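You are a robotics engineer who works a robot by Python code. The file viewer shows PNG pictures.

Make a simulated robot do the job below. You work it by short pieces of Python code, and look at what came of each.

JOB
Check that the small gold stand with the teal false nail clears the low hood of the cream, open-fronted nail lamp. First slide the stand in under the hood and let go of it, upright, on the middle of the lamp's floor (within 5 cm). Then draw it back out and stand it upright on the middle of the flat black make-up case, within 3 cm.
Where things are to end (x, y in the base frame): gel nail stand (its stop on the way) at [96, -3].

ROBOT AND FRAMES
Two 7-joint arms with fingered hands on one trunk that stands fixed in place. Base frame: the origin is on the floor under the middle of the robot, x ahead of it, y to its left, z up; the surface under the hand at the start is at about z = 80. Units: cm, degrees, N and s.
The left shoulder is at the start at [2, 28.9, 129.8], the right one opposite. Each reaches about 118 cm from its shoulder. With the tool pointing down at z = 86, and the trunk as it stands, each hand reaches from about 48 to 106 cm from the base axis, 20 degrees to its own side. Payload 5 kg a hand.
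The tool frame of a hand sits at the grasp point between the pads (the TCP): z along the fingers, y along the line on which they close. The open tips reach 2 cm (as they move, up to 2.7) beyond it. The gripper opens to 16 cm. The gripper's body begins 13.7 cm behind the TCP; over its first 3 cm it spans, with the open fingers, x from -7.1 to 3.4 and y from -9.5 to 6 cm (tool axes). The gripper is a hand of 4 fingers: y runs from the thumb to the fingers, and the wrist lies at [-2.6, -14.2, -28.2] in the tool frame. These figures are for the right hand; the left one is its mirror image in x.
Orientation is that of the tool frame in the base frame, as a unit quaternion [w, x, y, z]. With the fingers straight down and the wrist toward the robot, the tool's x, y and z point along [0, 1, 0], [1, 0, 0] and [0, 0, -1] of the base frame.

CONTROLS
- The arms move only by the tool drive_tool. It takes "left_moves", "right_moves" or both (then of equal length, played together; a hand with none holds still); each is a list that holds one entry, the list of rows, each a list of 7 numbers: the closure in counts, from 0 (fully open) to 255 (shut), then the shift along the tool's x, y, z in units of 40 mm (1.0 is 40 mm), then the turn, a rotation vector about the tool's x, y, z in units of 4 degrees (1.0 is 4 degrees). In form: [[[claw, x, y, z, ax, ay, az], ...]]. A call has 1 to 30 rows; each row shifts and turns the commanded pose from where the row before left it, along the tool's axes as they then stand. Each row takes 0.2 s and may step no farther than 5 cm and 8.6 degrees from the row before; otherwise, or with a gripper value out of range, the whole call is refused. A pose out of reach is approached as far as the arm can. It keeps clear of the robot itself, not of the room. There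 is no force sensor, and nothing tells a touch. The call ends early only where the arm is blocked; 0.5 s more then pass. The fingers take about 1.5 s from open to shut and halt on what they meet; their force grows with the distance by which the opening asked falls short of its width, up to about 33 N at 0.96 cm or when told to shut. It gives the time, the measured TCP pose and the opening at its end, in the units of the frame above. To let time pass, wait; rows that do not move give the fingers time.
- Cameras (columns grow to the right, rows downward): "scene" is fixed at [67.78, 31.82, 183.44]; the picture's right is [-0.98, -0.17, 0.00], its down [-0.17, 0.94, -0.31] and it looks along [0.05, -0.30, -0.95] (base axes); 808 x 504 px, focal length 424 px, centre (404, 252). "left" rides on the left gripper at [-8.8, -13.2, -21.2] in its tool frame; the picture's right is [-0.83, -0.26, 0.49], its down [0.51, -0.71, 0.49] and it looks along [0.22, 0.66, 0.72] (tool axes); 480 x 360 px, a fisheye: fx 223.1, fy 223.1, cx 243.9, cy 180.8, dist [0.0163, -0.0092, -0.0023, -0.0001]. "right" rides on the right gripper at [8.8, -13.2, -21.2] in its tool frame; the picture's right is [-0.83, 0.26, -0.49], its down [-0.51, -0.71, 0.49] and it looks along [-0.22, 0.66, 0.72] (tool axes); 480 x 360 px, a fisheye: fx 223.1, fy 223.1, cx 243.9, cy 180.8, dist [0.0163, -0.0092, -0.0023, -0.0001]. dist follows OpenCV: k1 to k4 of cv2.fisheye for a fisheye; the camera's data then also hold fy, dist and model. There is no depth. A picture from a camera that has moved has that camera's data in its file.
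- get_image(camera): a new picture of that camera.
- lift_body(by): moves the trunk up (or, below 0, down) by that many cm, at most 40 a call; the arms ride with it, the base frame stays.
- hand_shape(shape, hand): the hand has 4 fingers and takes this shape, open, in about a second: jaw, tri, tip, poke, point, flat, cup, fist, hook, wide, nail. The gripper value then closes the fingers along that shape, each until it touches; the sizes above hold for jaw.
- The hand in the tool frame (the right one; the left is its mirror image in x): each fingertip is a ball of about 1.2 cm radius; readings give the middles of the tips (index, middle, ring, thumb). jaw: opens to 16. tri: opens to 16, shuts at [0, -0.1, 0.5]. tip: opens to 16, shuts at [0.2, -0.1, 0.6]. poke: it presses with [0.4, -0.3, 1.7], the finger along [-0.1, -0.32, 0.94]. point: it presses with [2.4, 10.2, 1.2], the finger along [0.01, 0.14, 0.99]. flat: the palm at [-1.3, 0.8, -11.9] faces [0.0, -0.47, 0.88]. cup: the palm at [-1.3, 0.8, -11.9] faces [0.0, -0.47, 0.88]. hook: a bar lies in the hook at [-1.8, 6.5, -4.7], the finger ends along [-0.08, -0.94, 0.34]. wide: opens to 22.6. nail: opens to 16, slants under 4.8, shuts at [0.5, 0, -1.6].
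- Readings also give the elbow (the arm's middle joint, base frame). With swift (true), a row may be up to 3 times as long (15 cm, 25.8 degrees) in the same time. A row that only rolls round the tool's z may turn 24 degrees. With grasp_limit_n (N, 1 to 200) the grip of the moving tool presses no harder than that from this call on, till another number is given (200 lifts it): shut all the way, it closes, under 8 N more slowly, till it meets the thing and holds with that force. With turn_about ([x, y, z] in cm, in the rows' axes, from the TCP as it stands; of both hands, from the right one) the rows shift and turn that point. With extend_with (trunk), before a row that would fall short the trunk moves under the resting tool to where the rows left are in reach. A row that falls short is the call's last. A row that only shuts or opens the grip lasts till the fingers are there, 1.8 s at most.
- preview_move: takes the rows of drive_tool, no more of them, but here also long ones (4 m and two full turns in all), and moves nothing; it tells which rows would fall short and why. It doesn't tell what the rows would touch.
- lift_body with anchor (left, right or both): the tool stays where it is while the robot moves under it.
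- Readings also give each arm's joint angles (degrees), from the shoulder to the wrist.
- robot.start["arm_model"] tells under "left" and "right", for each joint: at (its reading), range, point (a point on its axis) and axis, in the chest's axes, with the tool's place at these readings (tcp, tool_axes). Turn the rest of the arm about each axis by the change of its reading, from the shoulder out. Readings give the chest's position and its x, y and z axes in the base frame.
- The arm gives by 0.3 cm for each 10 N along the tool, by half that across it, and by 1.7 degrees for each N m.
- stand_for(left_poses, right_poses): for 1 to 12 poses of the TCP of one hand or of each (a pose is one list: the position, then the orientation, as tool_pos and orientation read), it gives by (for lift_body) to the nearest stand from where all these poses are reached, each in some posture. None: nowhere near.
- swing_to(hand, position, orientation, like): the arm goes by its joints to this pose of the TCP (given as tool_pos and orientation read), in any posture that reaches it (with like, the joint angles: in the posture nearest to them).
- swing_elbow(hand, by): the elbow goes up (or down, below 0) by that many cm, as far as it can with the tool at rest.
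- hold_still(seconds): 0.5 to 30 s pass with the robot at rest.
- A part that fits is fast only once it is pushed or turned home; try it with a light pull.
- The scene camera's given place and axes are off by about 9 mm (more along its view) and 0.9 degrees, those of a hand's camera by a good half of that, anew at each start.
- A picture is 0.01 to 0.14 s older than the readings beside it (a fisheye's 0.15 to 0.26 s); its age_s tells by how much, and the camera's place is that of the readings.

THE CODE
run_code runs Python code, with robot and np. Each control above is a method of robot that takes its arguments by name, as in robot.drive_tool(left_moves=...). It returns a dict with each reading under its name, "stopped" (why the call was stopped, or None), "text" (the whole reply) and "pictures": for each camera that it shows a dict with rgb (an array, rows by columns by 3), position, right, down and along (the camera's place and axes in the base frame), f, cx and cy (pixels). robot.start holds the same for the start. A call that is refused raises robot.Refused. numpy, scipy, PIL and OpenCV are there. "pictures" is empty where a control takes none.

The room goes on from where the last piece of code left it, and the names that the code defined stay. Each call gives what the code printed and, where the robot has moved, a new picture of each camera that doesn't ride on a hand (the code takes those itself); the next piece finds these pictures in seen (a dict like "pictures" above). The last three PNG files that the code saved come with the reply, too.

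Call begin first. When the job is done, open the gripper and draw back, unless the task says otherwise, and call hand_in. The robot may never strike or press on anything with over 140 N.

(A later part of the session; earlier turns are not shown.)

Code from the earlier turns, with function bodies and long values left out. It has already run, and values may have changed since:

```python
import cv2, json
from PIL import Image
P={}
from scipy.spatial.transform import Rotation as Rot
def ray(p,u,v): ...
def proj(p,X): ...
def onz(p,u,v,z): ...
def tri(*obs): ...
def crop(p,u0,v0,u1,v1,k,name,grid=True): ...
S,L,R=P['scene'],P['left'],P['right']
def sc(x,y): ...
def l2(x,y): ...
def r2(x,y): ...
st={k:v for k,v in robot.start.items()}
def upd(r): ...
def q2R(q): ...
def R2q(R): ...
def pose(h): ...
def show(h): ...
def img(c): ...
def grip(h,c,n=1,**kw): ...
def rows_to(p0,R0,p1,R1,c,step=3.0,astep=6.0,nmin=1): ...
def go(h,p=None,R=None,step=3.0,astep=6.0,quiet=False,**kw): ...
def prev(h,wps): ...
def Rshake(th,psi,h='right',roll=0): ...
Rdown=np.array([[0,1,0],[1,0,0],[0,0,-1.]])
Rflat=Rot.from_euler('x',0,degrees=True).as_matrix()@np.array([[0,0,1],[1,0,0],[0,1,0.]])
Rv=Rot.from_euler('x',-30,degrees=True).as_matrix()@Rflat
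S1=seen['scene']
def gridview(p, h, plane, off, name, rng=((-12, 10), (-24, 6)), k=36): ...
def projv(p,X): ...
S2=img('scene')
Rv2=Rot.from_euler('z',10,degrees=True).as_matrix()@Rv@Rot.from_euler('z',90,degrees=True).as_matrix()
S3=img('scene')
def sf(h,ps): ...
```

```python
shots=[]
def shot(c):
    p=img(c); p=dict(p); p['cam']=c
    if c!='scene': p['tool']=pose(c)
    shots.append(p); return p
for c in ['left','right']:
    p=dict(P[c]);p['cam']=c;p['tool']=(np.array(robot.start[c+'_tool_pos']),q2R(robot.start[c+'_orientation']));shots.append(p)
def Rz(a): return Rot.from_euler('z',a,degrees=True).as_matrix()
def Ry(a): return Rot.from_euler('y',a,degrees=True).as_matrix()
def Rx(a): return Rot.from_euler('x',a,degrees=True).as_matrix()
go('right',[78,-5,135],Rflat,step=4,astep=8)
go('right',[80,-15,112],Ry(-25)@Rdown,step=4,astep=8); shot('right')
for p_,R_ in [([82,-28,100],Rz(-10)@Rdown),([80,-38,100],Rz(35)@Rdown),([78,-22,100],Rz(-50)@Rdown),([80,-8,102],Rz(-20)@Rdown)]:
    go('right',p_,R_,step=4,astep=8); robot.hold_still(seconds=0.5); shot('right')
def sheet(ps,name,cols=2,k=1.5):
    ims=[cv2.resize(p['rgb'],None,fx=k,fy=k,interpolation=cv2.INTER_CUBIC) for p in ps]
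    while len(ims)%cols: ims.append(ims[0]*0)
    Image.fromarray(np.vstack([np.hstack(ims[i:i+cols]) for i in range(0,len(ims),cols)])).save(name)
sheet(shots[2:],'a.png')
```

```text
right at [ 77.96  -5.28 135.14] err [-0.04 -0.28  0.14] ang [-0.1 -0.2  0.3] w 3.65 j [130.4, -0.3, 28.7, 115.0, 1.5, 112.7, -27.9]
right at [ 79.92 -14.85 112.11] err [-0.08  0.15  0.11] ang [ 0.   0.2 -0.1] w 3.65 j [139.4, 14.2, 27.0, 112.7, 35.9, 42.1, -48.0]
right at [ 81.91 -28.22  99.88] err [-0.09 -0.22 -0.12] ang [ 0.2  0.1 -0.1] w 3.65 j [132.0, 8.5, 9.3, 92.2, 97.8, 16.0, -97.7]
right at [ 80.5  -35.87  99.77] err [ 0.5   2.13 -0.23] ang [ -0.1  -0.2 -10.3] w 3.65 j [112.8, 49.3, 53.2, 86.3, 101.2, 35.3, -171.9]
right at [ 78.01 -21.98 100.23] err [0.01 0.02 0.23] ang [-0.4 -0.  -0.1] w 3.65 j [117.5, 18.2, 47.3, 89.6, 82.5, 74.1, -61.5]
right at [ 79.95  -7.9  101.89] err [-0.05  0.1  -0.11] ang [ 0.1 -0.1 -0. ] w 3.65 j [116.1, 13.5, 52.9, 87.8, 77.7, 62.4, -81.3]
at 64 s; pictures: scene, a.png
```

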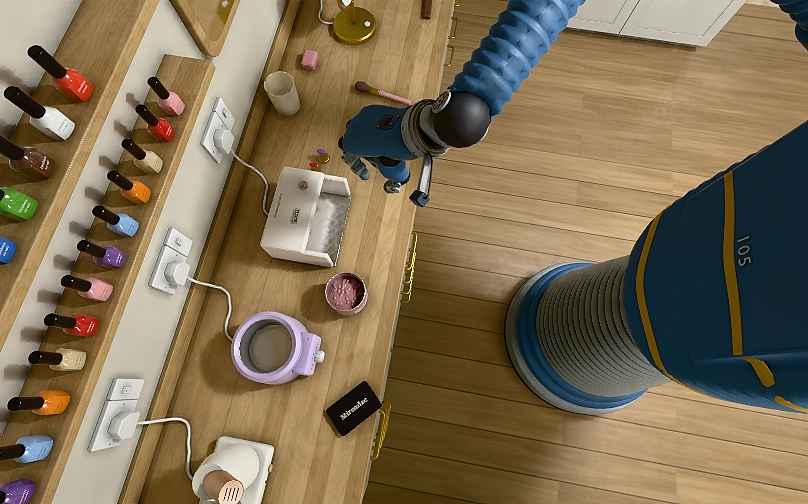

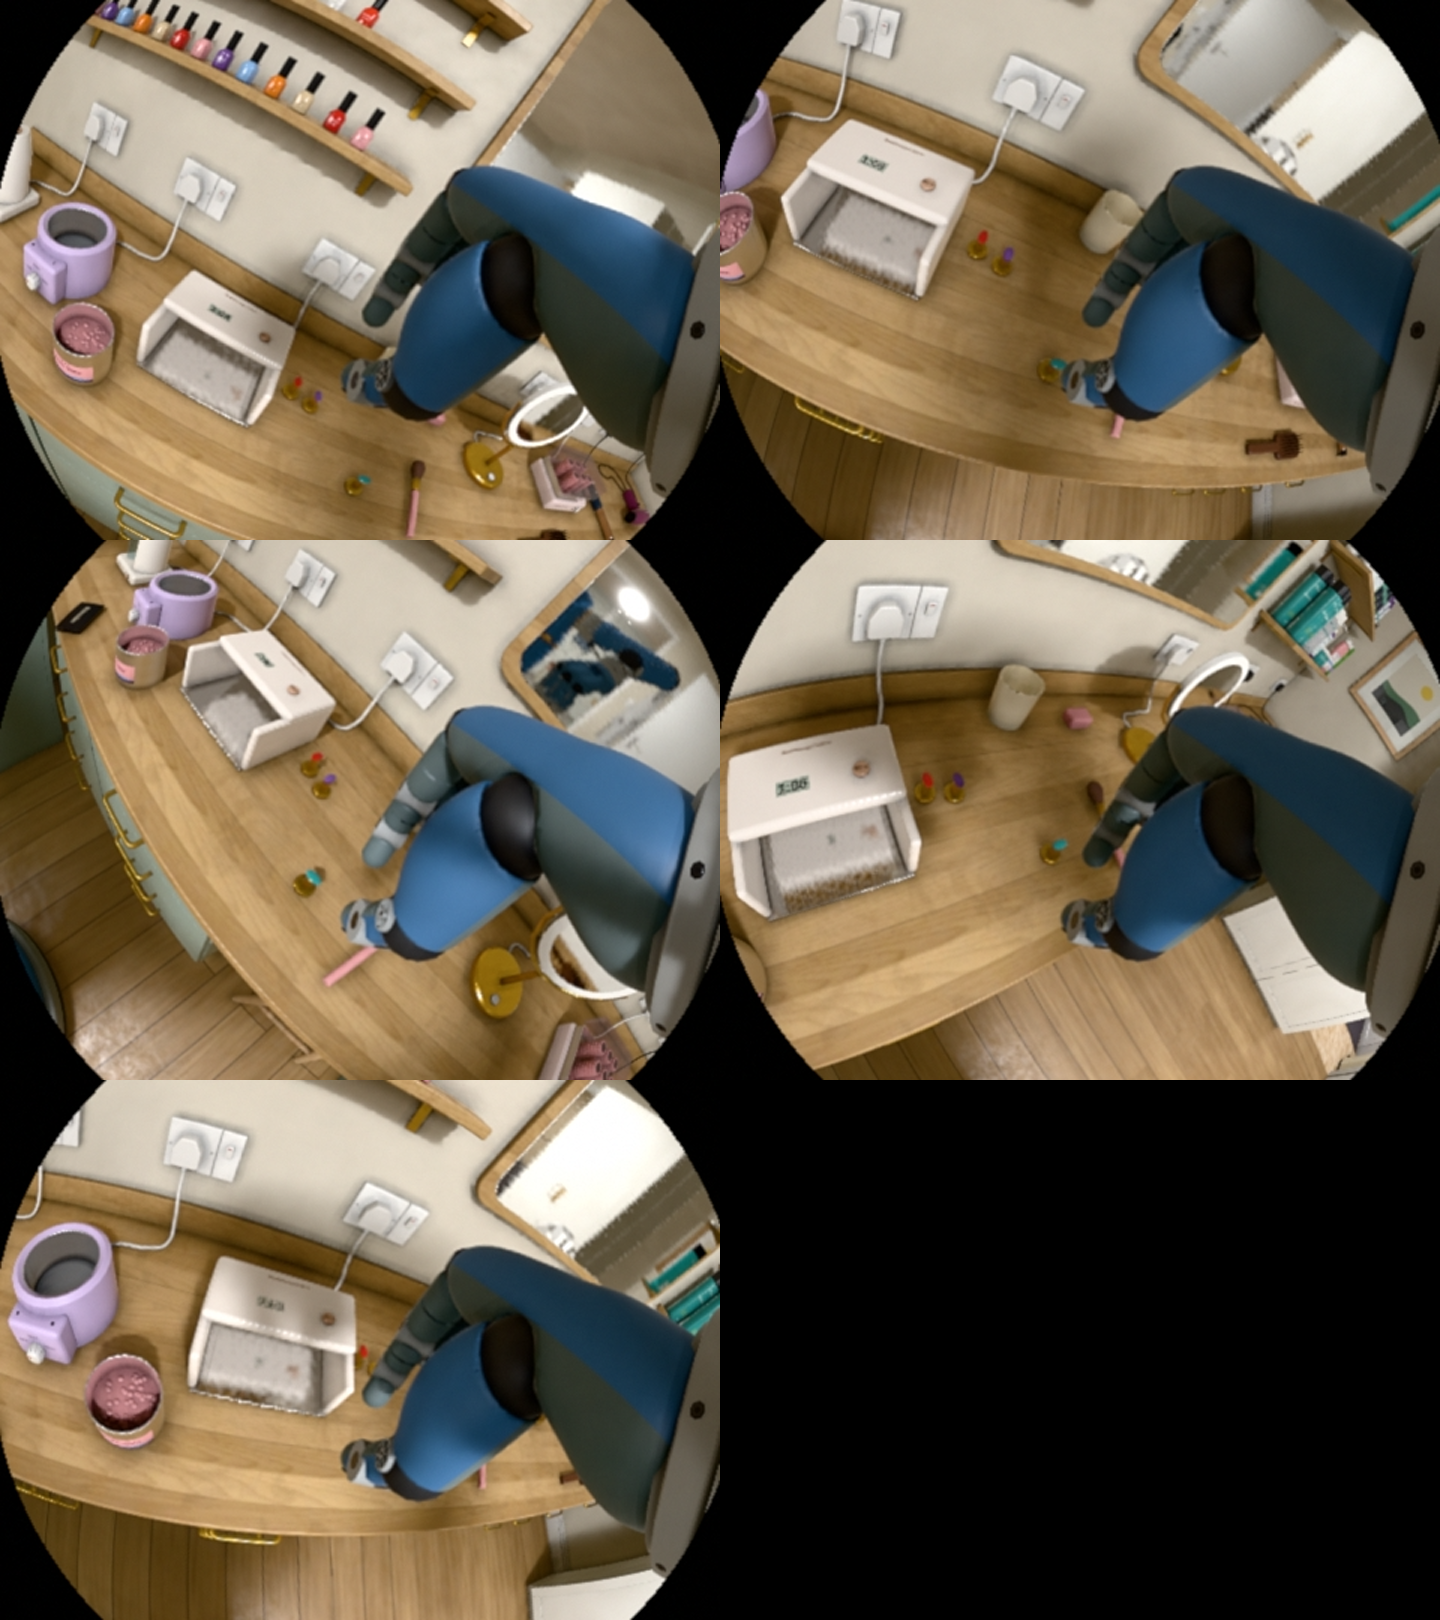

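```python
from scipy.optimize import least_squares
AM=robot.start['arm_model']
def fk(h,q,dz=0):
    m=AM[h];Rm=np.eye(3);t=np.zeros(3);pts=[]
    for i in range(7):
        a=np.array(m['axis'][i]);a=a/np.linalg.norm(a);p=np.array(m['point'][i])
        pts.append(Rm@p+t)
        Ri=Rot.from_rotvec(a*np.radians(q[i]-m['at'][i])).as_matrix()
        t=t+Rm@(p-Ri@p);Rm=Rm@Ri
    C=np.array(robot.start['chest axes']).T;c=np.array(robot.start['chest position'])+[0,0,dz]
    return C@(Rm@m['tcp']+t)+c, C@Rm@np.array(m['tool_axes']).T, np.array(pts)@C.T+c
print(fk('right',st['right_joint angles'])[0],st['right_tool_pos'],st['chest position'])
def iks(h,p,R,dz,n=30,seed=0):
    rg=np.array(AM[h]['range']);rs=np.random.RandomState(seed);out=[]
    def f(q):
        a,b,_=fk(h,q,dz);return np.r_[a-p,30*Rot.from_matrix(b@R.T).as_rotvec()]
    for i in range(n):
        r=least_squares(f,rs.uniform(rg[:,0],rg[:,1]),bounds=(rg[:,0],rg[:,1]),max_nfev=60)
        if r.cost<1e-3:
            out.append((float(min((r.x-rg[:,0]).min(),(rg[:,1]-r.x).min())),r.x,fk(h,r.x,dz)[2][3]))
    return sorted(out,key=lambda o:-o[0])
np.set_printoptions(precision=2,suppress=True,linewidth=150)
for nm,p_,ps in [('lamp',[96,-3,82.7],5),('pick',[86.5,-32.7,82.5],0),('case',[78,38,84],10)]:
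    print(nm)
    for o in iks('right',np.array(p_),Rshake(25,ps,'right',180),-28,n=24)[:7]: print(round(o[0]),o[1].round(),o[2].round())
```

```text
[ 79.28543439  -8.2317216  102.45093806] [79.95, -7.9, 101.89] [0.9, 0.42, 129.76]
lamp
52 [  83.   29.   95.   77. -104.  -20.  -66.] [ 43. -48.  97.]
47 [ 104.   25.   59.   77.  -20.    1. -125.] [ 43. -45. 110.]
46 [106.  23.  55.  77. -74.   3. -68.] [ 43. -44. 112.]
43 [111.  20.  47.  77. 100.  -9. 125.] [ 43. -42. 115.]
28 [121.   5.  21.  77. -72.  27. -40.] [ 42. -32. 122.]
21 [ 104.   25.   60.   77.    5.    1. -151.] [ 43. -45. 110.]
16 [103.  25.  62.  77.  57.   1. 156.] [ 43. -45. 109.]
pick
48 [  92.   62.   81.   96.  -65.  -14. -101.] [ 26. -67. 102.]
48 [  98.   61.   73.   96.  -55.  -11. -108.] [ 26. -67. 104.]
48 [ 103.   60.   67.   96.  -44.   -9. -117.] [ 27. -66. 106.]
48 [ 103.   60.   66.   96.  -43.   -9. -118.] [ 27. -66. 106.]
48 [ 90.  62.  84.  96. 112.  15.  81.] [ 26. -67. 101.]
48 [ 93.  62.  80.  96. 116.  13.  79.] [ 26. -67. 102.]
47 [ 78.  62. 100.  96. 102.  21.  87.] [ 26. -67.  97.]
case
13 [ 100.   -9.   72.   74. -151.  -28.   11.] [ 45. -19. 108.]
13 [ 82.  -7.  96.  74.  30.  38. 159.] [ 46. -20.  96.]
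11 [ 107.  -12.   63.   74.   24.   24. -152.] [ 44. -17. 113.]
10 [ 105.  -11.   66.   74. -154.  -25.   22.] [ 44. -18. 112.]
7 [ 114.  -16.   52.   74.   15.   21. -130.] [ 41. -14. 117.]
5 [ 87.  -7.  89.  74.  31.  35. 167.] [ 46. -20.  99.]
3 [ 100.   -9.   73.   74.   29.   28. -169.] [ 45. -19. 108.]
at 64 s; pictures: none, as the robot has not moved
```

```python
print('L corner',onz(L,145,314,80),'edge',onz(S,415,230,80),onz(S,446,30,80),onz(S,366,490,80))
go('right',[76,-28,112],Rz(-20)@Rdown,step=4,astep=8)
n0=len(shots)
for p_,R_ in [([70,52,100],Rdown),([72,44,98],Rz(30)@Rdown),([72,28,102],Rz(10)@Rdown),([74,14,104],Rz(-5)@Rdown)]:
    prev('left',[(p_,R_)])
    go('left',p_,R_,step=4,astep=8); robot.hold_still(seconds=0.5); shot('left')
sheet(shots[n0:],'a.png')
```

```text
L corner [71.92 76.34 80.  ] edge [71.76 -7.32 80.  ] [ 73.25 -73.8   80.  ] [72.25 53.93 80.  ]
right at [ 76.07 -27.93 112.05] err [0.07 0.07 0.05] ang [ 0.2  0.1 -0. ] w 3.65 j [129.8, 36.7, 49.1, 101.1, 80.0, 62.4, -96.0]
every row is in reach
left fingertips at the last pose, as now bent (base frame): [[79.1, 50.9, 99.5], [79.2, 53.9, 99.4], [79.3, 56.8, 100.0], [60.7, 52.0, 99.7]]
left at [ 69.89  51.91 100.04] err [-0.11 -0.09  0.04] ang [-0.2 -0.2  0. ] w 15.98 j [145.2, 31.2, -8.9, 103.8, -15.1, -1.4, -17.1]
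every row is in reach
left fingertips at the last pose, as now bent (base frame): [[80.5, 47.7, 97.4], [79.1, 50.4, 97.3], [77.7, 52.9, 97.9], [64.0, 39.5, 97.7]]
left at [72.17 44.23 97.92] err [ 0.17  0.23 -0.08] ang [-0.   0.2 -0.1] w 15.98 j [136.2, -2.7, -16.1, 107.5, 14.5, 4.8, 9.3]
every row is in reach
left fingertips at the last pose, as now bent (base frame): [[81.1, 28.4, 101.5], [80.7, 31.4, 101.4], [80.3, 34.2, 102.0], [62.8, 26.2, 101.7]]
left at [ 71.87  27.83 101.87] err [-0.13 -0.17 -0.13] ang [ 0.5 -0.1  0.2] w 15.98 j [143.4, -7.1, -4.0, 111.2, 9.0, 4.4, 4.7]
every row is in reach
left fingertips at the last pose, as now bent (base frame): [[83.0, 12.1, 103.7], [83.4, 15.1, 103.6], [83.7, 18.0, 104.2], [64.8, 14.9, 104.0]]
left at [ 73.95  14.16 104.27] err [-0.05  0.16  0.27] ang [-0.1  0.3 -0.2] w 15.98 j [143.7, -9.3, 5.9, 104.4, 5.2, -1.4, 1.3]
at 75 s; pictures: scene, a.png
```

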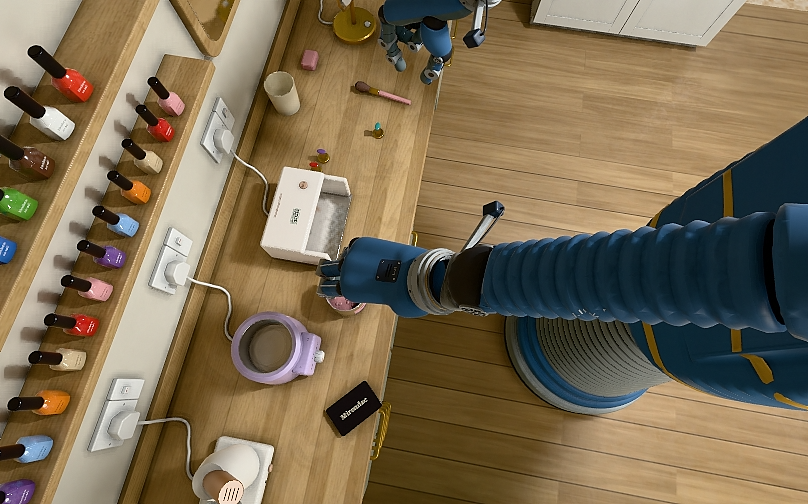

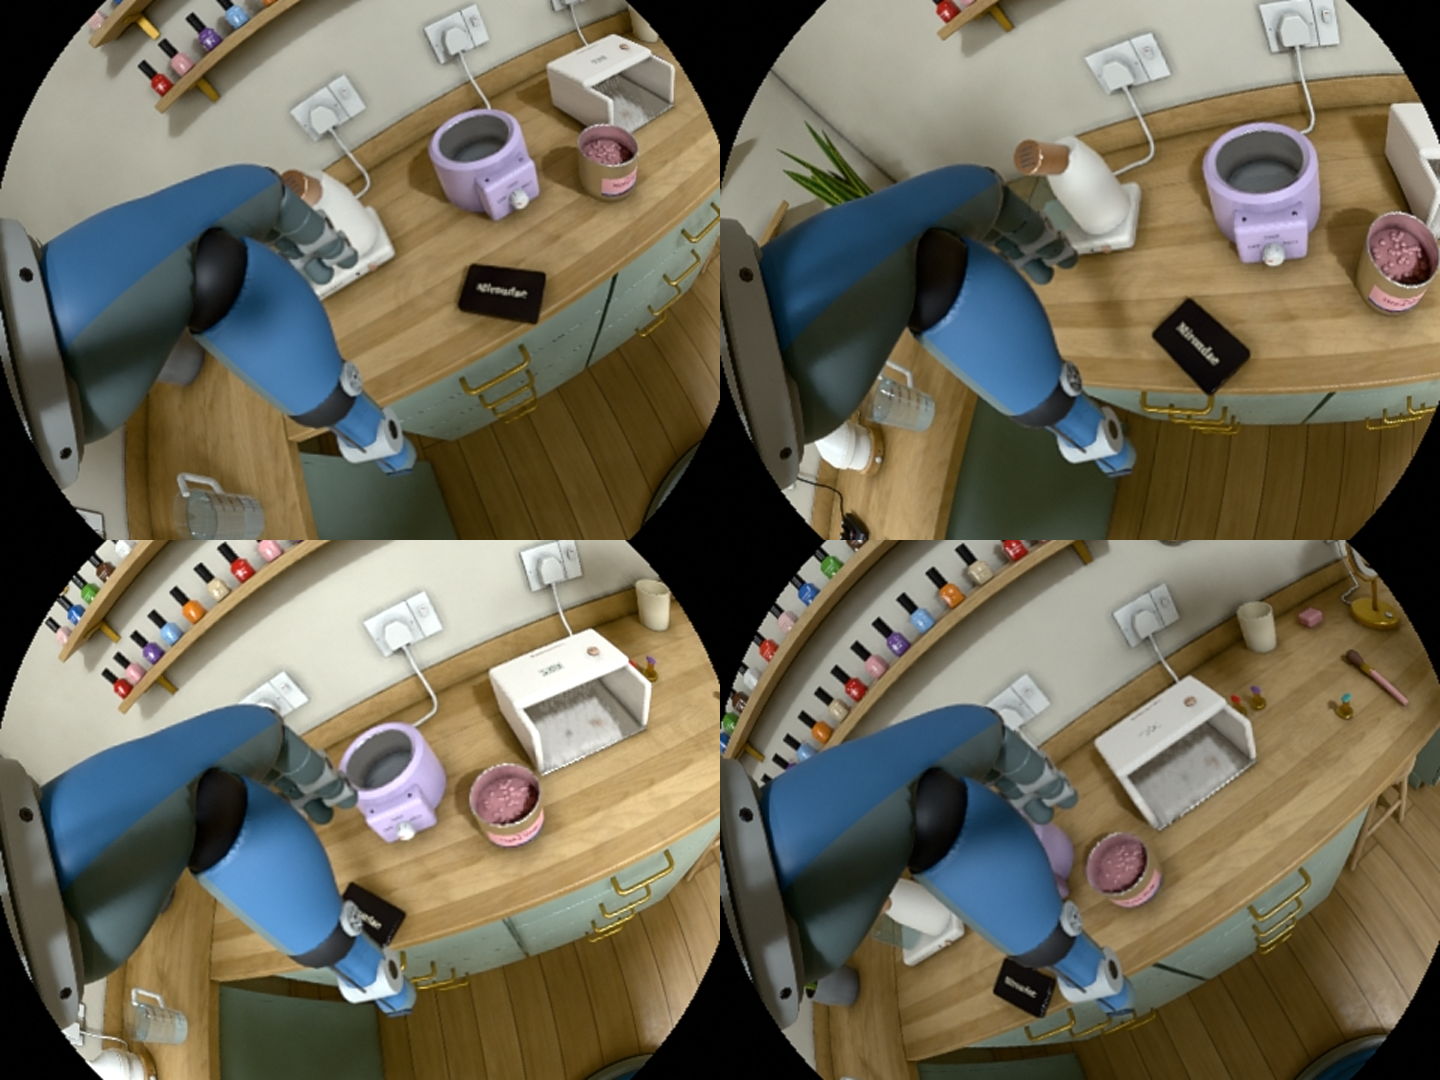

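```python
go('left',[70,45,115],Ry(-25)@Rdown,step=4,astep=8)
wl=([62,58,138],Rz(15)@Ry(-60)@Rdown); wr=([78,-28,135],Ry(-60)@Rdown)
prev('left',[wl]);prev('right',[wr])
go('left',*wl,step=4,astep=8);go('right',*wr,step=4,astep=8)
if st['left_tool_pos'][2]>134 and st['right_tool_pos'][2]>132:
    r=upd(robot.lift_body(by=-28));print(r['text'])
```

```text
left at [ 69.94  44.95 114.86] err [-0.06 -0.05 -0.14] ang [-0.3 -0.1  0.2] w 15.98 j [162.1, 26.9, -12.6, 124.2, -18.1, 26.7, -11.8]
every row is in reach
left fingertips at the last pose, as now bent (base frame): [[67.2, 58.3, 145.5], [66.6, 61.2, 145.6], [65.4, 63.9, 146.0], [57.9, 56.9, 129.7]]
every row is in reach
right fingertips at the last pose, as now bent (base frame): [[80.1, -27.6, 137.4], [71.4, -29.4, 138.3], [70.0, -32.4, 138.5], [76.9, -27.9, 132.2]]
left at [ 62.23  57.94 137.98] err [ 0.23 -0.06 -0.02] ang [ 0.2  0.1 -0.2] w 15.98 j [164.5, -1.4, -44.5, 137.0, -27.0, 73.3, 25.1]
right at [ 77.99 -28.02 135.12] err [-0.01 -0.02  0.12] ang [-0.2  0.3 -0. ] w 3.65 j [135.4, 54.5, 47.6, 127.4, 1.7, 64.4, -67.8]
time_s: 87.7
left_tool_pos: [62.12, 57.97, 110.11]
left_orientation: [0.303, 0.528, 0.687, 0.397]
left_width: 15.98
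left_shape: jaw
left_fingertips: [[-1.07, 9.22, 0.51], [1.91, 9.24, 0.55], [4.78, 9.33, -0.02], [0.03, -9.36, 0.38]]
left_joint angles: [163.9, -1.4, -44.5, 136.8, -26.8, 73.6, 25.3]
left_elbow: [16.81, 30.44, 144.28]
right_tool_pos: [78.08, -28.13, 107.15]
right_orientation: [0.354, 0.613, 0.613, 0.352]
right_width: 3.65
right_shape: tip
right_fingertips: [[0.16, 3.0, 0.57], [-1.64, -0.48, -7.45], [-4.4, -1.13, -8.7], [-0.06, -3.16, 0.45]]
right_joint angles: [134.4, 54.7, 48.3, 127.2, 1.2, 64.6, -68.0]
right_elbow: [23.33, -63.96, 119.84]
trunk travel left (down, up): [-2.0, 67.0]
chest position: [0.56, -0.0, 102.02]
chest axes: [[1.0, 0.0, -0.0058], [0.0, 1.0, 0.0001], [0.0058, -0.0001, 1.0]]
at 88 s; pictures: scene
```

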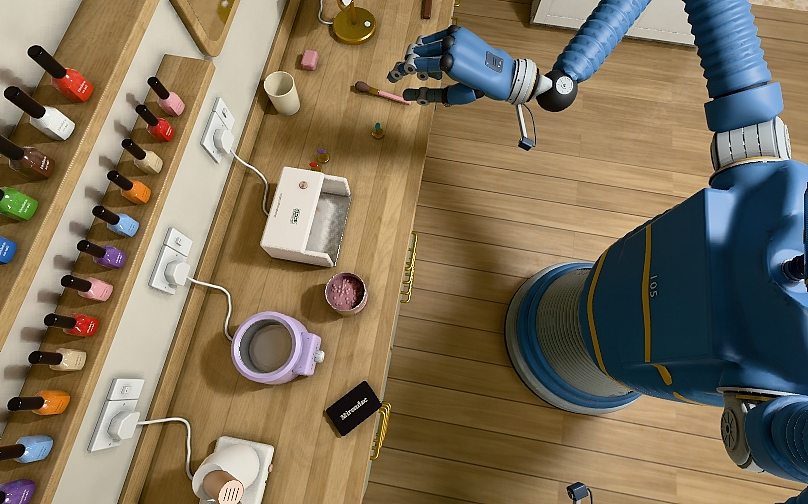

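```python
shot('right')
Rg=Rshake(25,0,'right',180);print(Rg)
for o in iks('right',np.array([82,-28,102.]),Rg,-28,n=24)[:12]: print(round(o[0]),o[1].round(),o[2].round())
prev('right',[([82,-28,102],Rg)])
```

```text
[[-0.42 -0.    0.91]
 [-0.    1.    0.  ]
 [-0.91 -0.   -0.42]]
41 [108.  62.  86. 103. -83. -29. -70.] [ 25. -67. 109.]
41 [110.  62.  83. 103. -82. -28. -71.] [ 25. -67. 110.]
41 [127.  59.  60. 103. 110.  19. 104.] [ 23. -66. 116.]
38 [ 90.  61. 109. 103.  90.  38. 111.] [ 27. -66. 103.]
38 [132.  57.  53. 103. 117.  16.  99.] [ 23. -65. 118.]
36 [134.  56.  50. 103. -59. -14. -84.] [ 23. -65. 119.]
15 [155.  15.  -4. 103. -89.  39. -22.] [ 23. -41. 139.]
8 [154.  34.  13. 103.  72. -20. 164.] [ 22. -53. 134.]
8 [145. -15. -33. 103. -67.  74. -13.] [ 29. -19. 136.]
4 [ 67.  51. 143. 103.  79.  56. 108.] [ 30. -62.  93.]
0 [ 147.   47.   29.  103. -164.    9.   30.] [ 22. -60. 127.]
0 [152.  39.  18. 103.  61. -15. 172.] [ 22. -56. 132.]
every row is in reach
right fingertips at the last pose, as now bent (base frame): [[82.5, -24.7, 101.5], [75.9, -28.2, 106.4], [76.0, -28.8, 109.7], [82.4, -30.8, 101.8]]
at 88 s; pictures: scene
```

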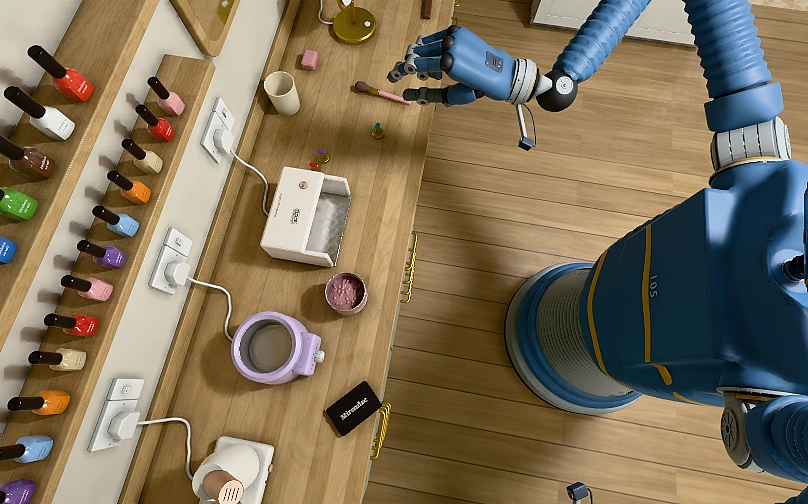

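```python
n0=len(shots)
go('right',[82,-28,102],Rg,step=4,astep=6);robot.hold_still(seconds=0.5); shot('right')
show('right')
for p_,R_ in [([80,-30,91],Rshake(28,0,'right',180)),([80,-12,90],Rshake(25,0,'right',180)),([80,-5,90],Rshake(25,-15,'right',180))]:
    prev('right',[(p_,R_)])
    go('right',p_,R_); robot.hold_still(seconds=0.5); shot('right')
sheet(shots[n0:],'a.png')
```

```text
right at [ 81.96 -27.69 101.97] err [-0.04  0.31 -0.03] ang [0.2 0.2 0.4] w 3.65 j [141.9, 52.7, 39.8, 103.9, -36.6, -9.9, -102.0]
right pos [81.96, -27.69, 101.97] q [0.536, -0.002, 0.844, 0.003] w 3.65 
  tips [[0.16, 3.0, 0.57], [-1.64, -0.48, -7.45], [-4.4, -1.13, -8.7], [-0.06, -3.16, 0.45]] 
  j [141.9, 52.7, 39.8, 103.9, -36.6, -9.9, -102.0] elbow [21.75, -63.06, 123.13] t 92.3
every row is in reach
right fingertips at the last pose, as now bent (base frame): [[80.5, -27.0, 90.5], [74.2, -30.5, 95.8], [74.5, -31.1, 99.0], [80.4, -33.1, 90.8]]
right at [ 79.99 -29.99  90.92] err [-0.01  0.01 -0.08] ang [-0.2 -0.4  0. ] w 3.65 j [134.9, 58.0, 38.2, 108.4, -40.2, -5.1, -105.7]
every row is in reach
right fingertips at the last pose, as now bent (base frame): [[80.6, -9.0, 89.6], [74.1, -12.5, 94.6], [74.2, -13.1, 97.8], [80.5, -15.1, 89.9]]
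right at [ 80.04 -11.88  90.  ] err [0.04 0.12 0.  ] ang [ 0.   0.2 -0. ] w 3.65 j [136.4, 31.4, 31.8, 113.2, -26.3, 19.8, -101.5]
every row is in reach
right fingertips at the last pose, as now bent (base frame): [[81.3, -2.4, 89.6], [74.1, -4.1, 94.5], [74.0, -4.7, 97.8], [79.6, -8.3, 89.9]]
right at [80.06 -5.35 89.99] err [ 0.06 -0.35 -0.01] ang [ 0.1  0.1 -0.2] w 3.65 j [142.0, 6.4, 27.7, 113.9, 3.5, 36.7, -99.0]
at 99 s; pictures: scene, a.png
```

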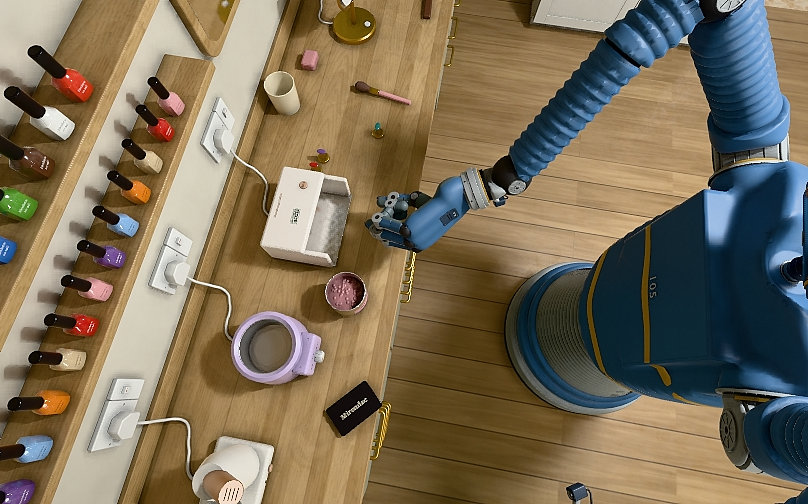

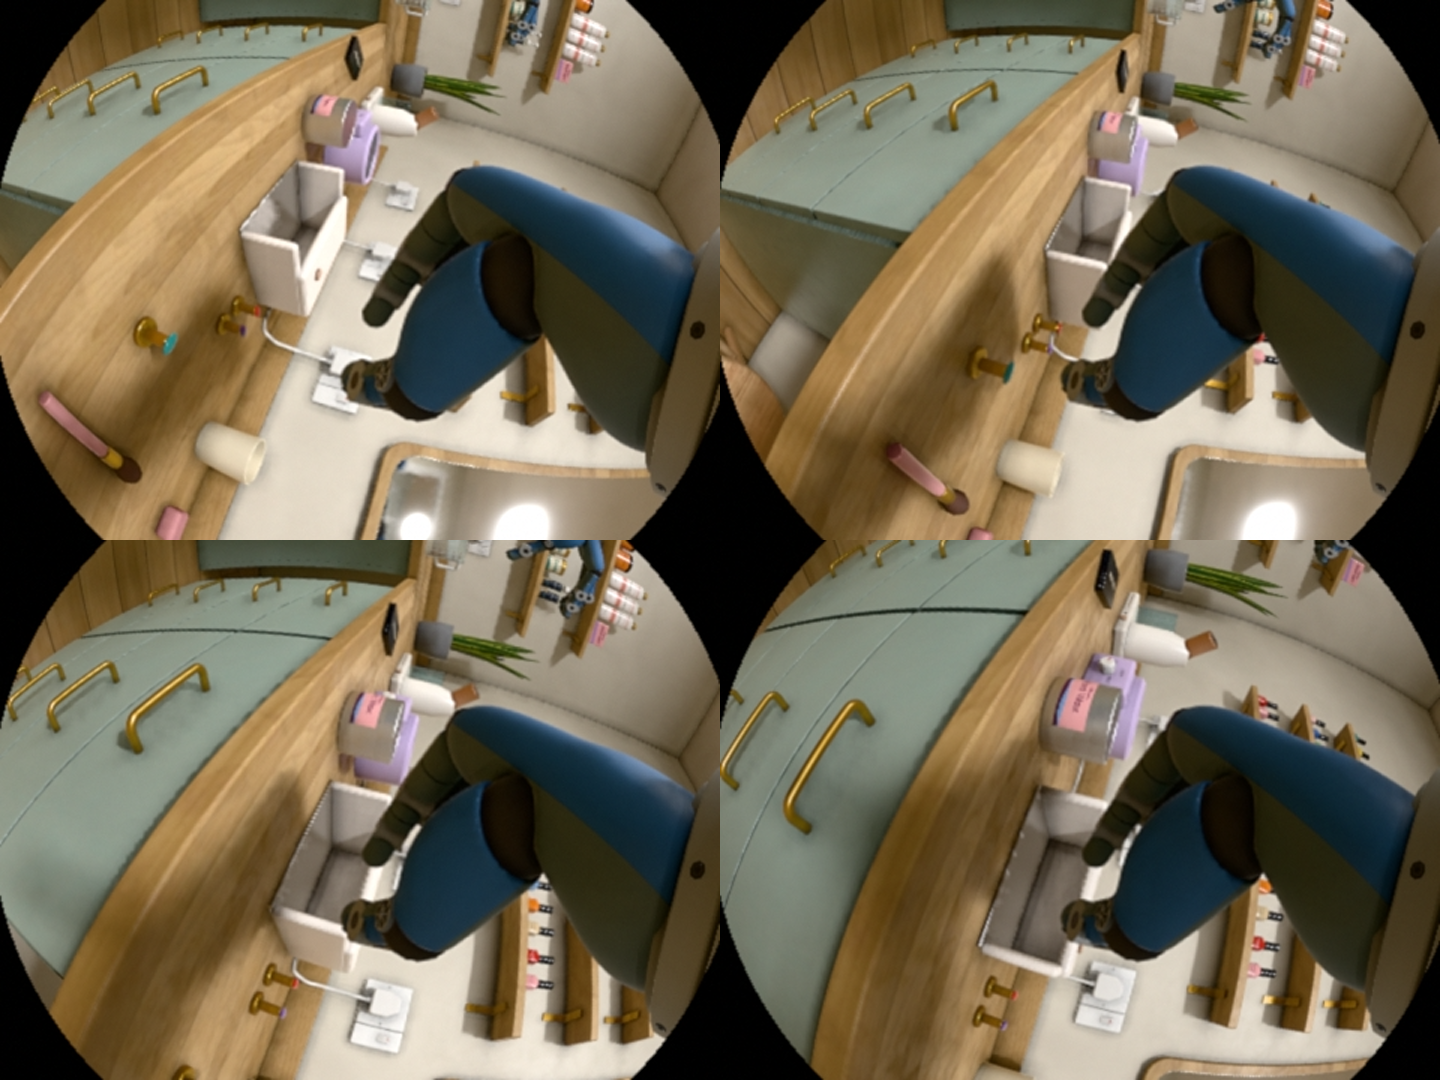

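```python
pS=dict(S1);pS['cam']='scene';shots.append(pS)
LM={'teal':[86.4,-32.7,84],'red':list(onz(S,220+469/5-.5,60+522/5-.5,84)),'purple':list(onz(S,220+506/5-.5,60+456/5-.5,84)),'button':[99.5,-9.2,90.7],
    'pink':list(onz(S,310,60,81.5)),'logo':list(onz(S,354,408,81.5)),'disp':list(onz(S,295,216,90.3))}
def score(nm,a):
    a=a.astype(float);r,g,b=a[...,0],a[...,1],a[...,2];s=r+g+b+30
    if nm=='teal': return np.clip((np.minimum(g,b)-r)/s+0.08,0,None)
    if nm=='red': return np.clip((r-g)/s-0.22,0,None)*(b>0.4*g)
    if nm=='purple': return np.clip((b-g)/s+0.01,0,None)*(r>g)
    if nm=='button': return np.clip((r-b)/s-0.06,0,None)
    if nm=='pink': return np.clip((r+b-2*g)/s-0.07,0,None)
    if nm=='logo': return np.clip(s/3-np.percentile(s/3,20)-50,0,None)*(np.abs(r-b)<0.3*r)
    if nm=='disp': return np.clip(np.median(r)-r-25,0,None)
obs={};tiles=[]
for i,p in enumerate(shots):
    row=[]
    for nm,X in LM.items():
        uv=proj(p,X);d=np.linalg.norm(np.array(X)-p['position']);rad={'pink':3.5,'logo':4.2,'disp':2.6}.get(nm,2.0)*p['f']/d+1
        H,W=p['rgb'].shape[:2];tile=np.zeros((96,96,3),'uint8')
        if 12<uv[0]<W-12 and 12<uv[1]<H-12:
            c=uv.copy();ok=True
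            for it in range(4):
                yy,xx=np.mgrid[:H,:W];m=np.hypot(xx-c[0],yy-c[1])<rad
                w=score(nm,p['rgb'][m])
                if w.sum()<=0: ok=False;break
                w=np.minimum(w,w.max()*0.6)
                c=np.array([(w*xx[m]).sum(),(w*yy[m]).sum()])/w.sum()
            k=96/(rad*3.0);M=np.array([[k,0,48-k*c[0]],[0,k,48-k*c[1]]])
            tile=cv2.warpAffine(p['rgb'],M,(96,96),flags=cv2.INTER_CUBIC)
            if ok: obs[(i,nm)]=c;cv2.circle(tile,(48,48),2,(0,255,0),-1)
        cv2.putText(tile,str(i),(2,12),0,.45,(255,255,0),1);row.append(tile)
    tiles.append(np.vstack(row))
Image.fromarray(np.hstack(tiles)).save('a.png')
```

```text
at 99 s; pictures: a.png
```

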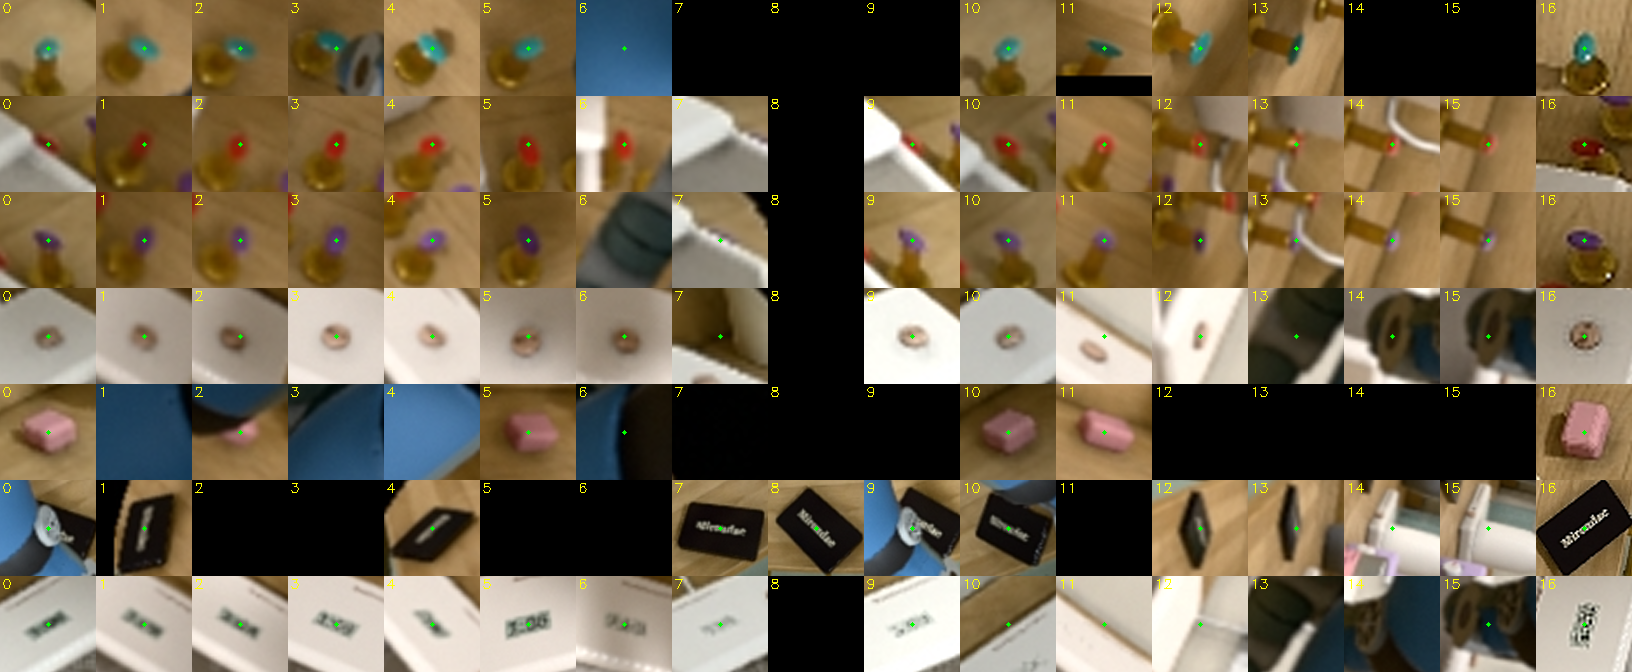

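```python
good={'teal':[0,1,2,4,5,10,11,12,13,16],'red':[1,2,3,4,6,10,11,12,13,14,15,16],'purple':[0,1,2,3,4,5,9,10,11,12,13,14,15,16],'button':[0,1,2,3,4,6,9,10,12,16],'pink':[0,5,10,11,16],'logo':[1,4,7,8,10,12,13,16],'disp':[0,1,2,3,4,5,9,16]}
OB=[(i,nm,obs[(i,nm)]) for nm in good for i in good[nm]]
CAL={'left':np.zeros(6),'right':np.zeros(6),'scene':np.zeros(6)}
def cor(p,cal=None):
    c=(cal or CAL)[p['cam']];A=np.column_stack([p['right'],p['down'],p['along']])
    B=A@Rot.from_rotvec(np.radians(c[3:])).as_matrix()
    q=dict(p);q['position']=p['position']+A@c[:3];q['right'],q['down'],q['along']=B.T;return q
def BA(OB,LM,extra=None):
    names=list(LM)
    def f(x):
        cal={'left':x[:6],'right':x[6:12],'scene':x[12:18]};X=dict(zip(names,x[18:].reshape(-1,3)))
        cs={i:cor(shots[i],cal) for i in set(o[0] for o in OB)}
        r=[(proj(cs[i],X[nm])-uv)/0.5 for i,nm,uv in OB]
        pr=np.r_[x[:3]/.35,x[3:6]/.35,x[6:9]/.35,x[9:12]/.35,x[12:15]/.7,x[15:18]/.6]
        return np.r_[np.concatenate(r),pr,extra(cal,X) if extra else []]
    x0=np.r_[CAL['left'],CAL['right'],CAL['scene'],np.concatenate([LM[n] for n in names])]
    r=least_squares(f,x0,loss='soft_l1',f_scale=1.5)
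    sd=np.sqrt(np.diag(np.linalg.inv(r.jac.T@r.jac)))
    for j,c in enumerate(['left','right','scene']): CAL[c]=r.x[6*j:6*j+6];print(c,CAL[c],sd[6*j:6*j+6])
    for j,n in enumerate(names): LM[n]=r.x[18+3*j:21+3*j];print(n,LM[n],sd[18+3*j:21+3*j])
    e=r.fun[:2*len(OB)].reshape(-1,2)*.5;print('rms',np.sqrt((e**2).mean()),[(OB[j][0],OB[j][1],e[j].round(1)) for j in np.argsort(-np.abs(e).max(1))[:6]])
BA(OB,LM)
crop(shots[12],70,90,250,250,6,'a.png')
crop(shots[15],150,150,290,330,6,'b.png')
crop(shots[5],0,110,170,260,7,'c.png')
```

```text
left [ 0.18 -0.05  0.25 -0.29  0.    0.2 ] [0.19 0.19 0.15 0.19 0.18 0.12]
right [-0.03 -0.05  0.37 -0.4  -0.14  0.19] [0.11 0.11 0.08 0.13 0.12 0.08]
scene [-0.04  0.18  1.02 -0.58  0.3  -0.3 ] [0.55 0.45 0.31 0.23 0.3  0.16]
teal [ 85.96 -32.13  83.64] [0.07 0.05 0.09]
red [100.12 -17.91  83.56] [0.09 0.05 0.09]
purple [ 99.02 -22.04  83.61] [0.08 0.05 0.08]
button [99.25 -8.84 90.05] [0.09 0.07 0.1 ]
pink [110.22 -51.78  80.95] [0.23 0.25 0.22]
logo [77.4  38.76 81.26] [0.11 0.13 0.14]
disp [99.1  -0.94 89.85] [0.11 0.07 0.12]
rms 0.43669263489911725 [(2, 'button', array([-2.4,  0.6])), (13, 'logo', array([-0.3, -2.1])), (2, 'red', array([-0.6,  1.1])), (12, 'red', array([-0.9,  0.6])), (8, 'logo', array([ 0. , -0.9])), (15, 'purple', array([-0.1, -0.8]))]
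at 99 s; pictures: a.png, b.png, c.png
```

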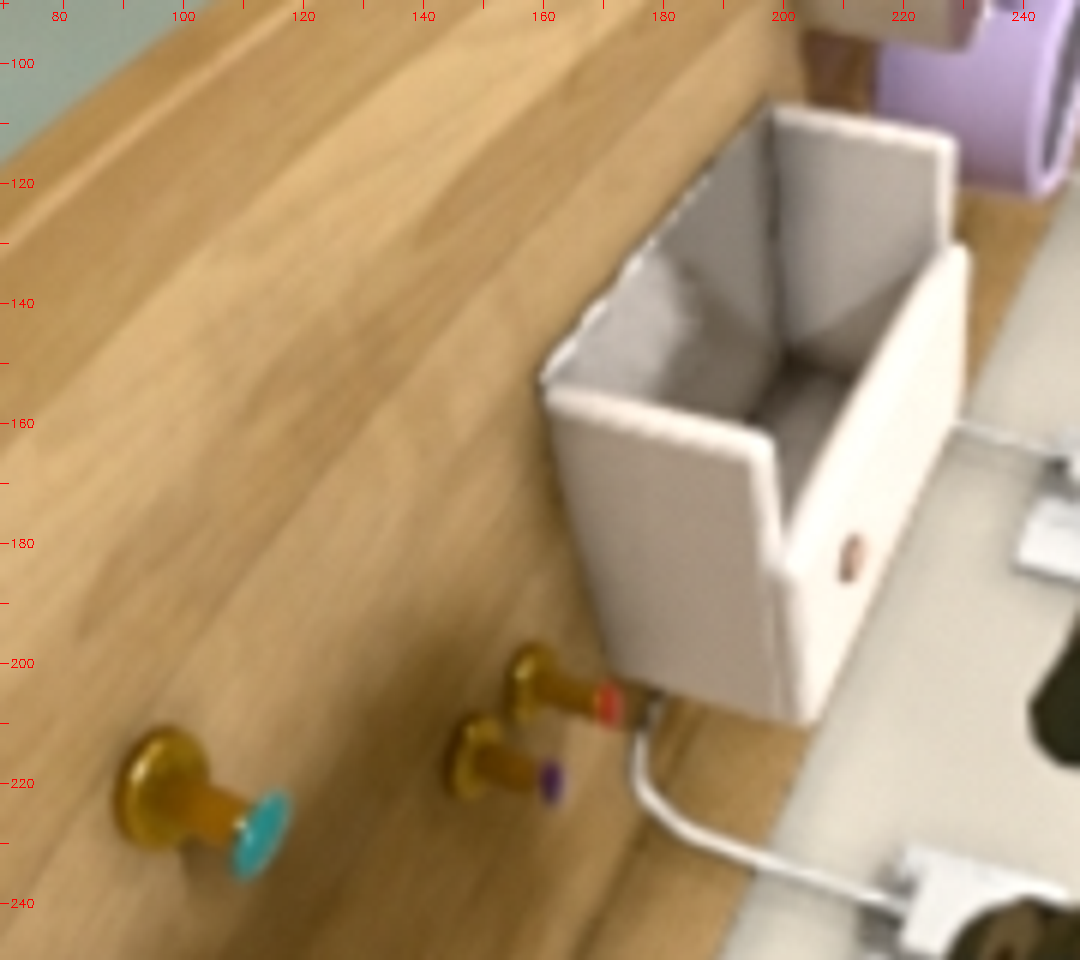

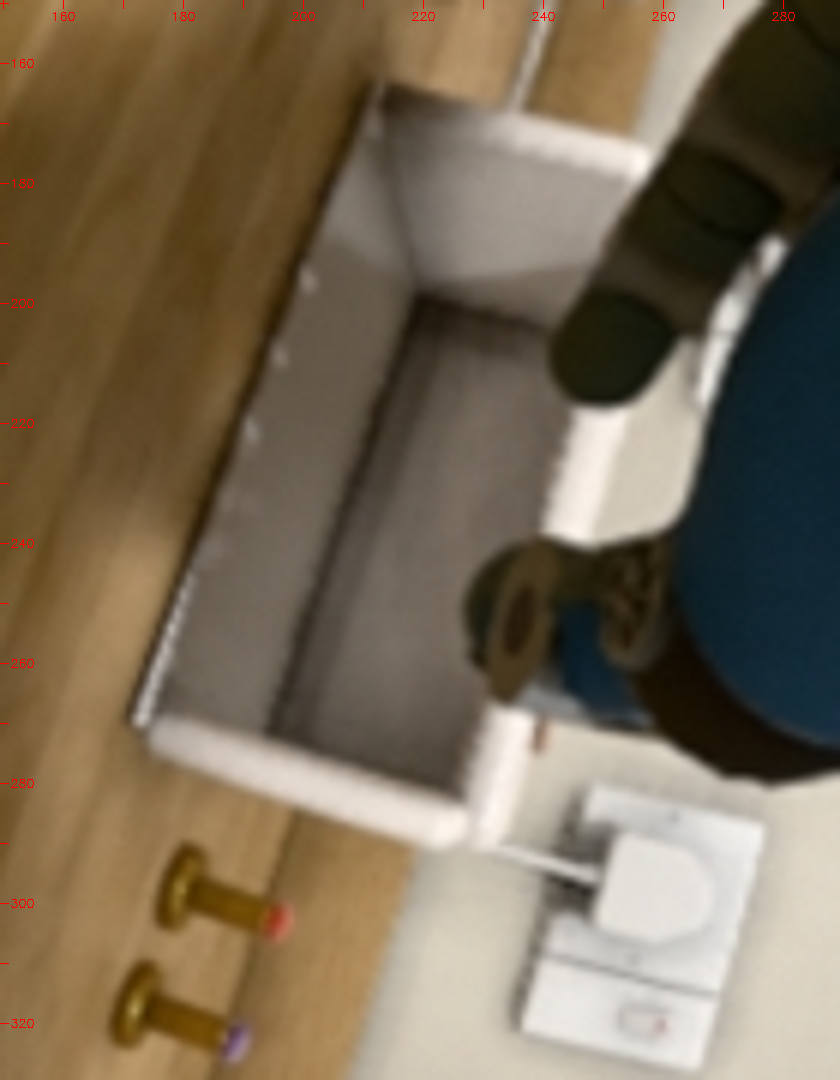

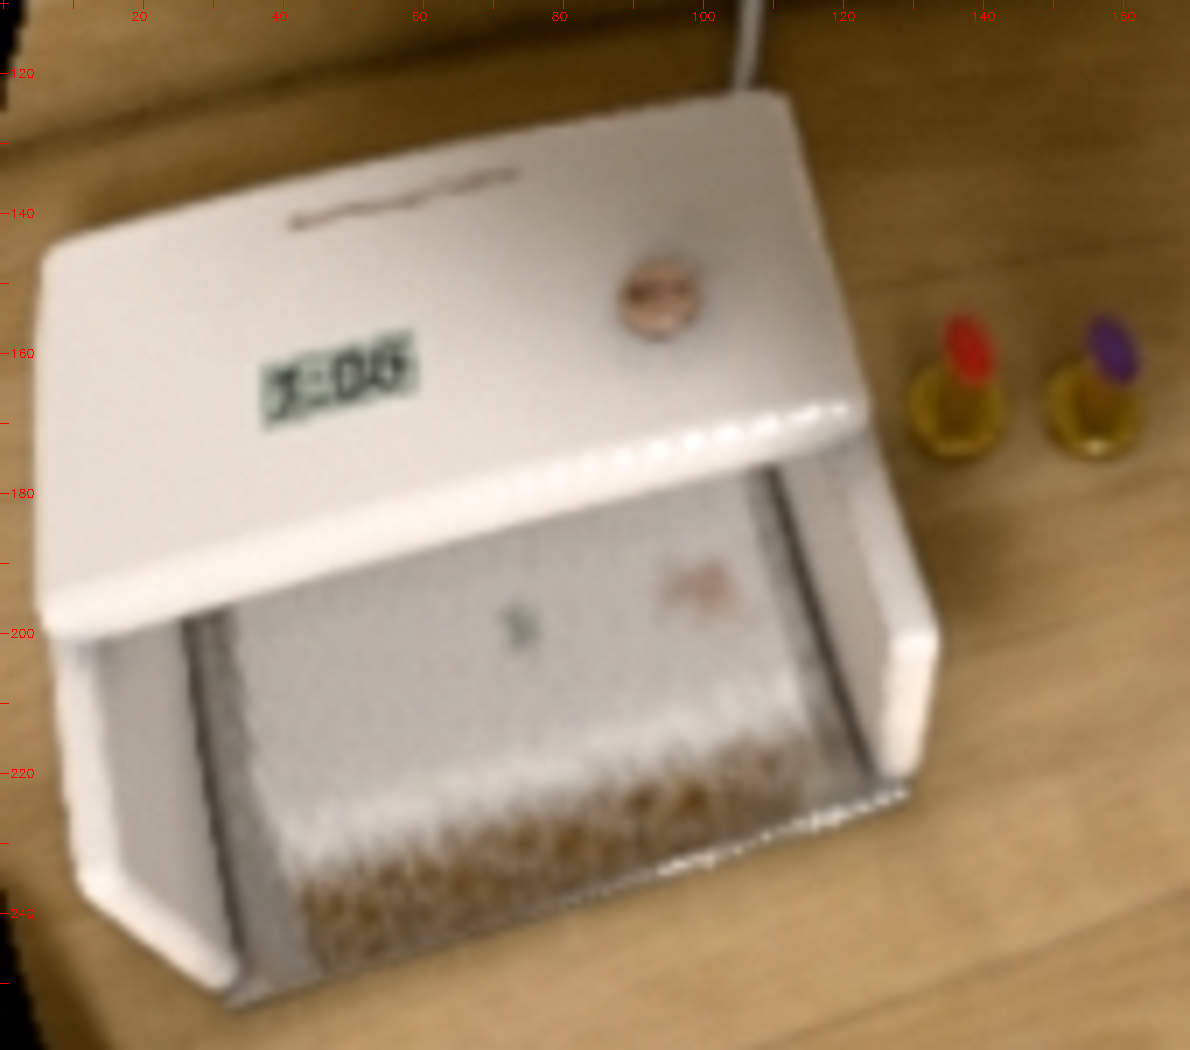

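```python
C=[cor(p) for p in shots]
def px(i,x,y,u0,v0,k): return (C[i],u0+x/k-.5,v0+y/k-.5)
a12=lambda x,y:px(12,x,y,70,90,6); a15=lambda x,y:px(15,x,y,150,150,6); a5=lambda x,y:px(5,x,y,0,110,7); aS=lambda x,y:px(16,x,y,220,60,5)
print('floor FR',tri(a12(543,381),a15(140,722),a5(908,793),aS(660,682)))
print('floor FL',tri(a12(768,106),a15(378,85),a5(228,1003),aS(578,1030)))
print('hood FR top',tri(a12(790,578),a15(495,838),a5(862,405),aS(517,565)))
print('hood FL top',tri(a12(966,250),a5(42,605),aS(415,955)))
print('hood BR top',tri(a12(806,720),a5(785,93),aS(318,535)))
print('wall FR top',tri(a12(768,445),a15(455,830),a5(925,635),aS(630,595)))
def boxl(x0,x1,y0,y1,z0,z1):
    L_=[]
    for y in(y0,y1):
        for z in(z0,z1):L_.append(np.linspace([x0,y,z],[x1,y,z],12))
    for x in(x0,x1):
        for z in(z0,z1):L_.append(np.linspace([x,y0,z],[x,y1,z],12))
        for y in(y0,y1):L_.append(np.linspace([x,y,z0],[x,y,z1],12))
    return L_
def circ(c,r,z): 
    t=np.linspace(0,2*np.pi,30);return np.c_[c[0]+r*np.cos(t),c[1]+r*np.sin(t),z+0*t]
def view(p,X,size,lines=(),n=500,gam=0.8):
    # upright pinhole view toward X
    X=np.array(X,float);f=X-p['position'];D=np.linalg.norm(f);f/=D
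    r=np.cross(f,[0,0,1.]) if abs(f[2])<0.8 else np.cross(f,[1.,0,0]);r/=np.linalg.norm(r);d=np.cross(f,r)
    g=(np.arange(n)-n/2)*size/n
    W=X+g[None,:,None]*r+g[:,None,None]*d
    uv=projv(p,W);im=cv2.remap(p['rgb'],uv[...,0].astype('f'),uv[...,1].astype('f'),cv2.INTER_CUBIC)
    im=(255*(im/255.)**gam).astype('uint8')
    for l in lines:
        e=np.array(l)-p['position'];s_=D/(e@f);pts=np.c_[(e@r)*s_,(e@d)*s_]*n/size+n/2
        cv2.polylines(im,[(pts*16).round().astype('int32')],False,(0,255,0),1,cv2.LINE_AA,4)
    return im
def tile(ims,name,cols=3):
    ims=list(ims)
    while len(ims)%cols: ims.append(ims[0]*0)
    Image.fromarray(np.vstack([np.hstack(ims[i:i+cols]) for i in range(0,len(ims),cols)])).save(name)
def standl(c,z0): return [circ(c,1.4,z0),circ(c,1.4,z0+.6),circ(c,.55,z0+.6),circ(c,.55,z0+3.4)]
lampl=boxl(95.1,105.2,-12.8,7.3,88.6,89.8)+boxl(89,105.2,-12.8,7.3,80,80.3)
tile([view(C[i],[96,-3,85],30,lampl) for i in [5,9,12,14,15,16]],'a.png')
tile([view(C[i],[86,-32.1,82],8,standl([85.96,-32.13],80)) for i in [4,5,10,12,13,16]],'b.png')
```

```text
floor FR (array([ 89.2 , -12.64,  80.31]), [0.22, 0.13, 0.1, 0.34])
floor FL (array([89.27,  6.9 , 80.31]), [0.32, 0.07, 0.2, 0.23])
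hood FR top (array([ 95.4 , -13.1 ,  89.58]), [0.27, 0.24, 0.06, 0.12])
hood FL top (array([95.39,  7.13, 89.71]), [0.12, 0.2, 0.18])
hood BR top (array([105.16, -13.08,  89.44]), [0.17, 0.2, 0.1])
wall FR top (array([ 89.71, -12.85,  88.9 ]), [0.04, 0.04, 0.07, 0.02])
at 99 s; pictures: a.png, b.png
```

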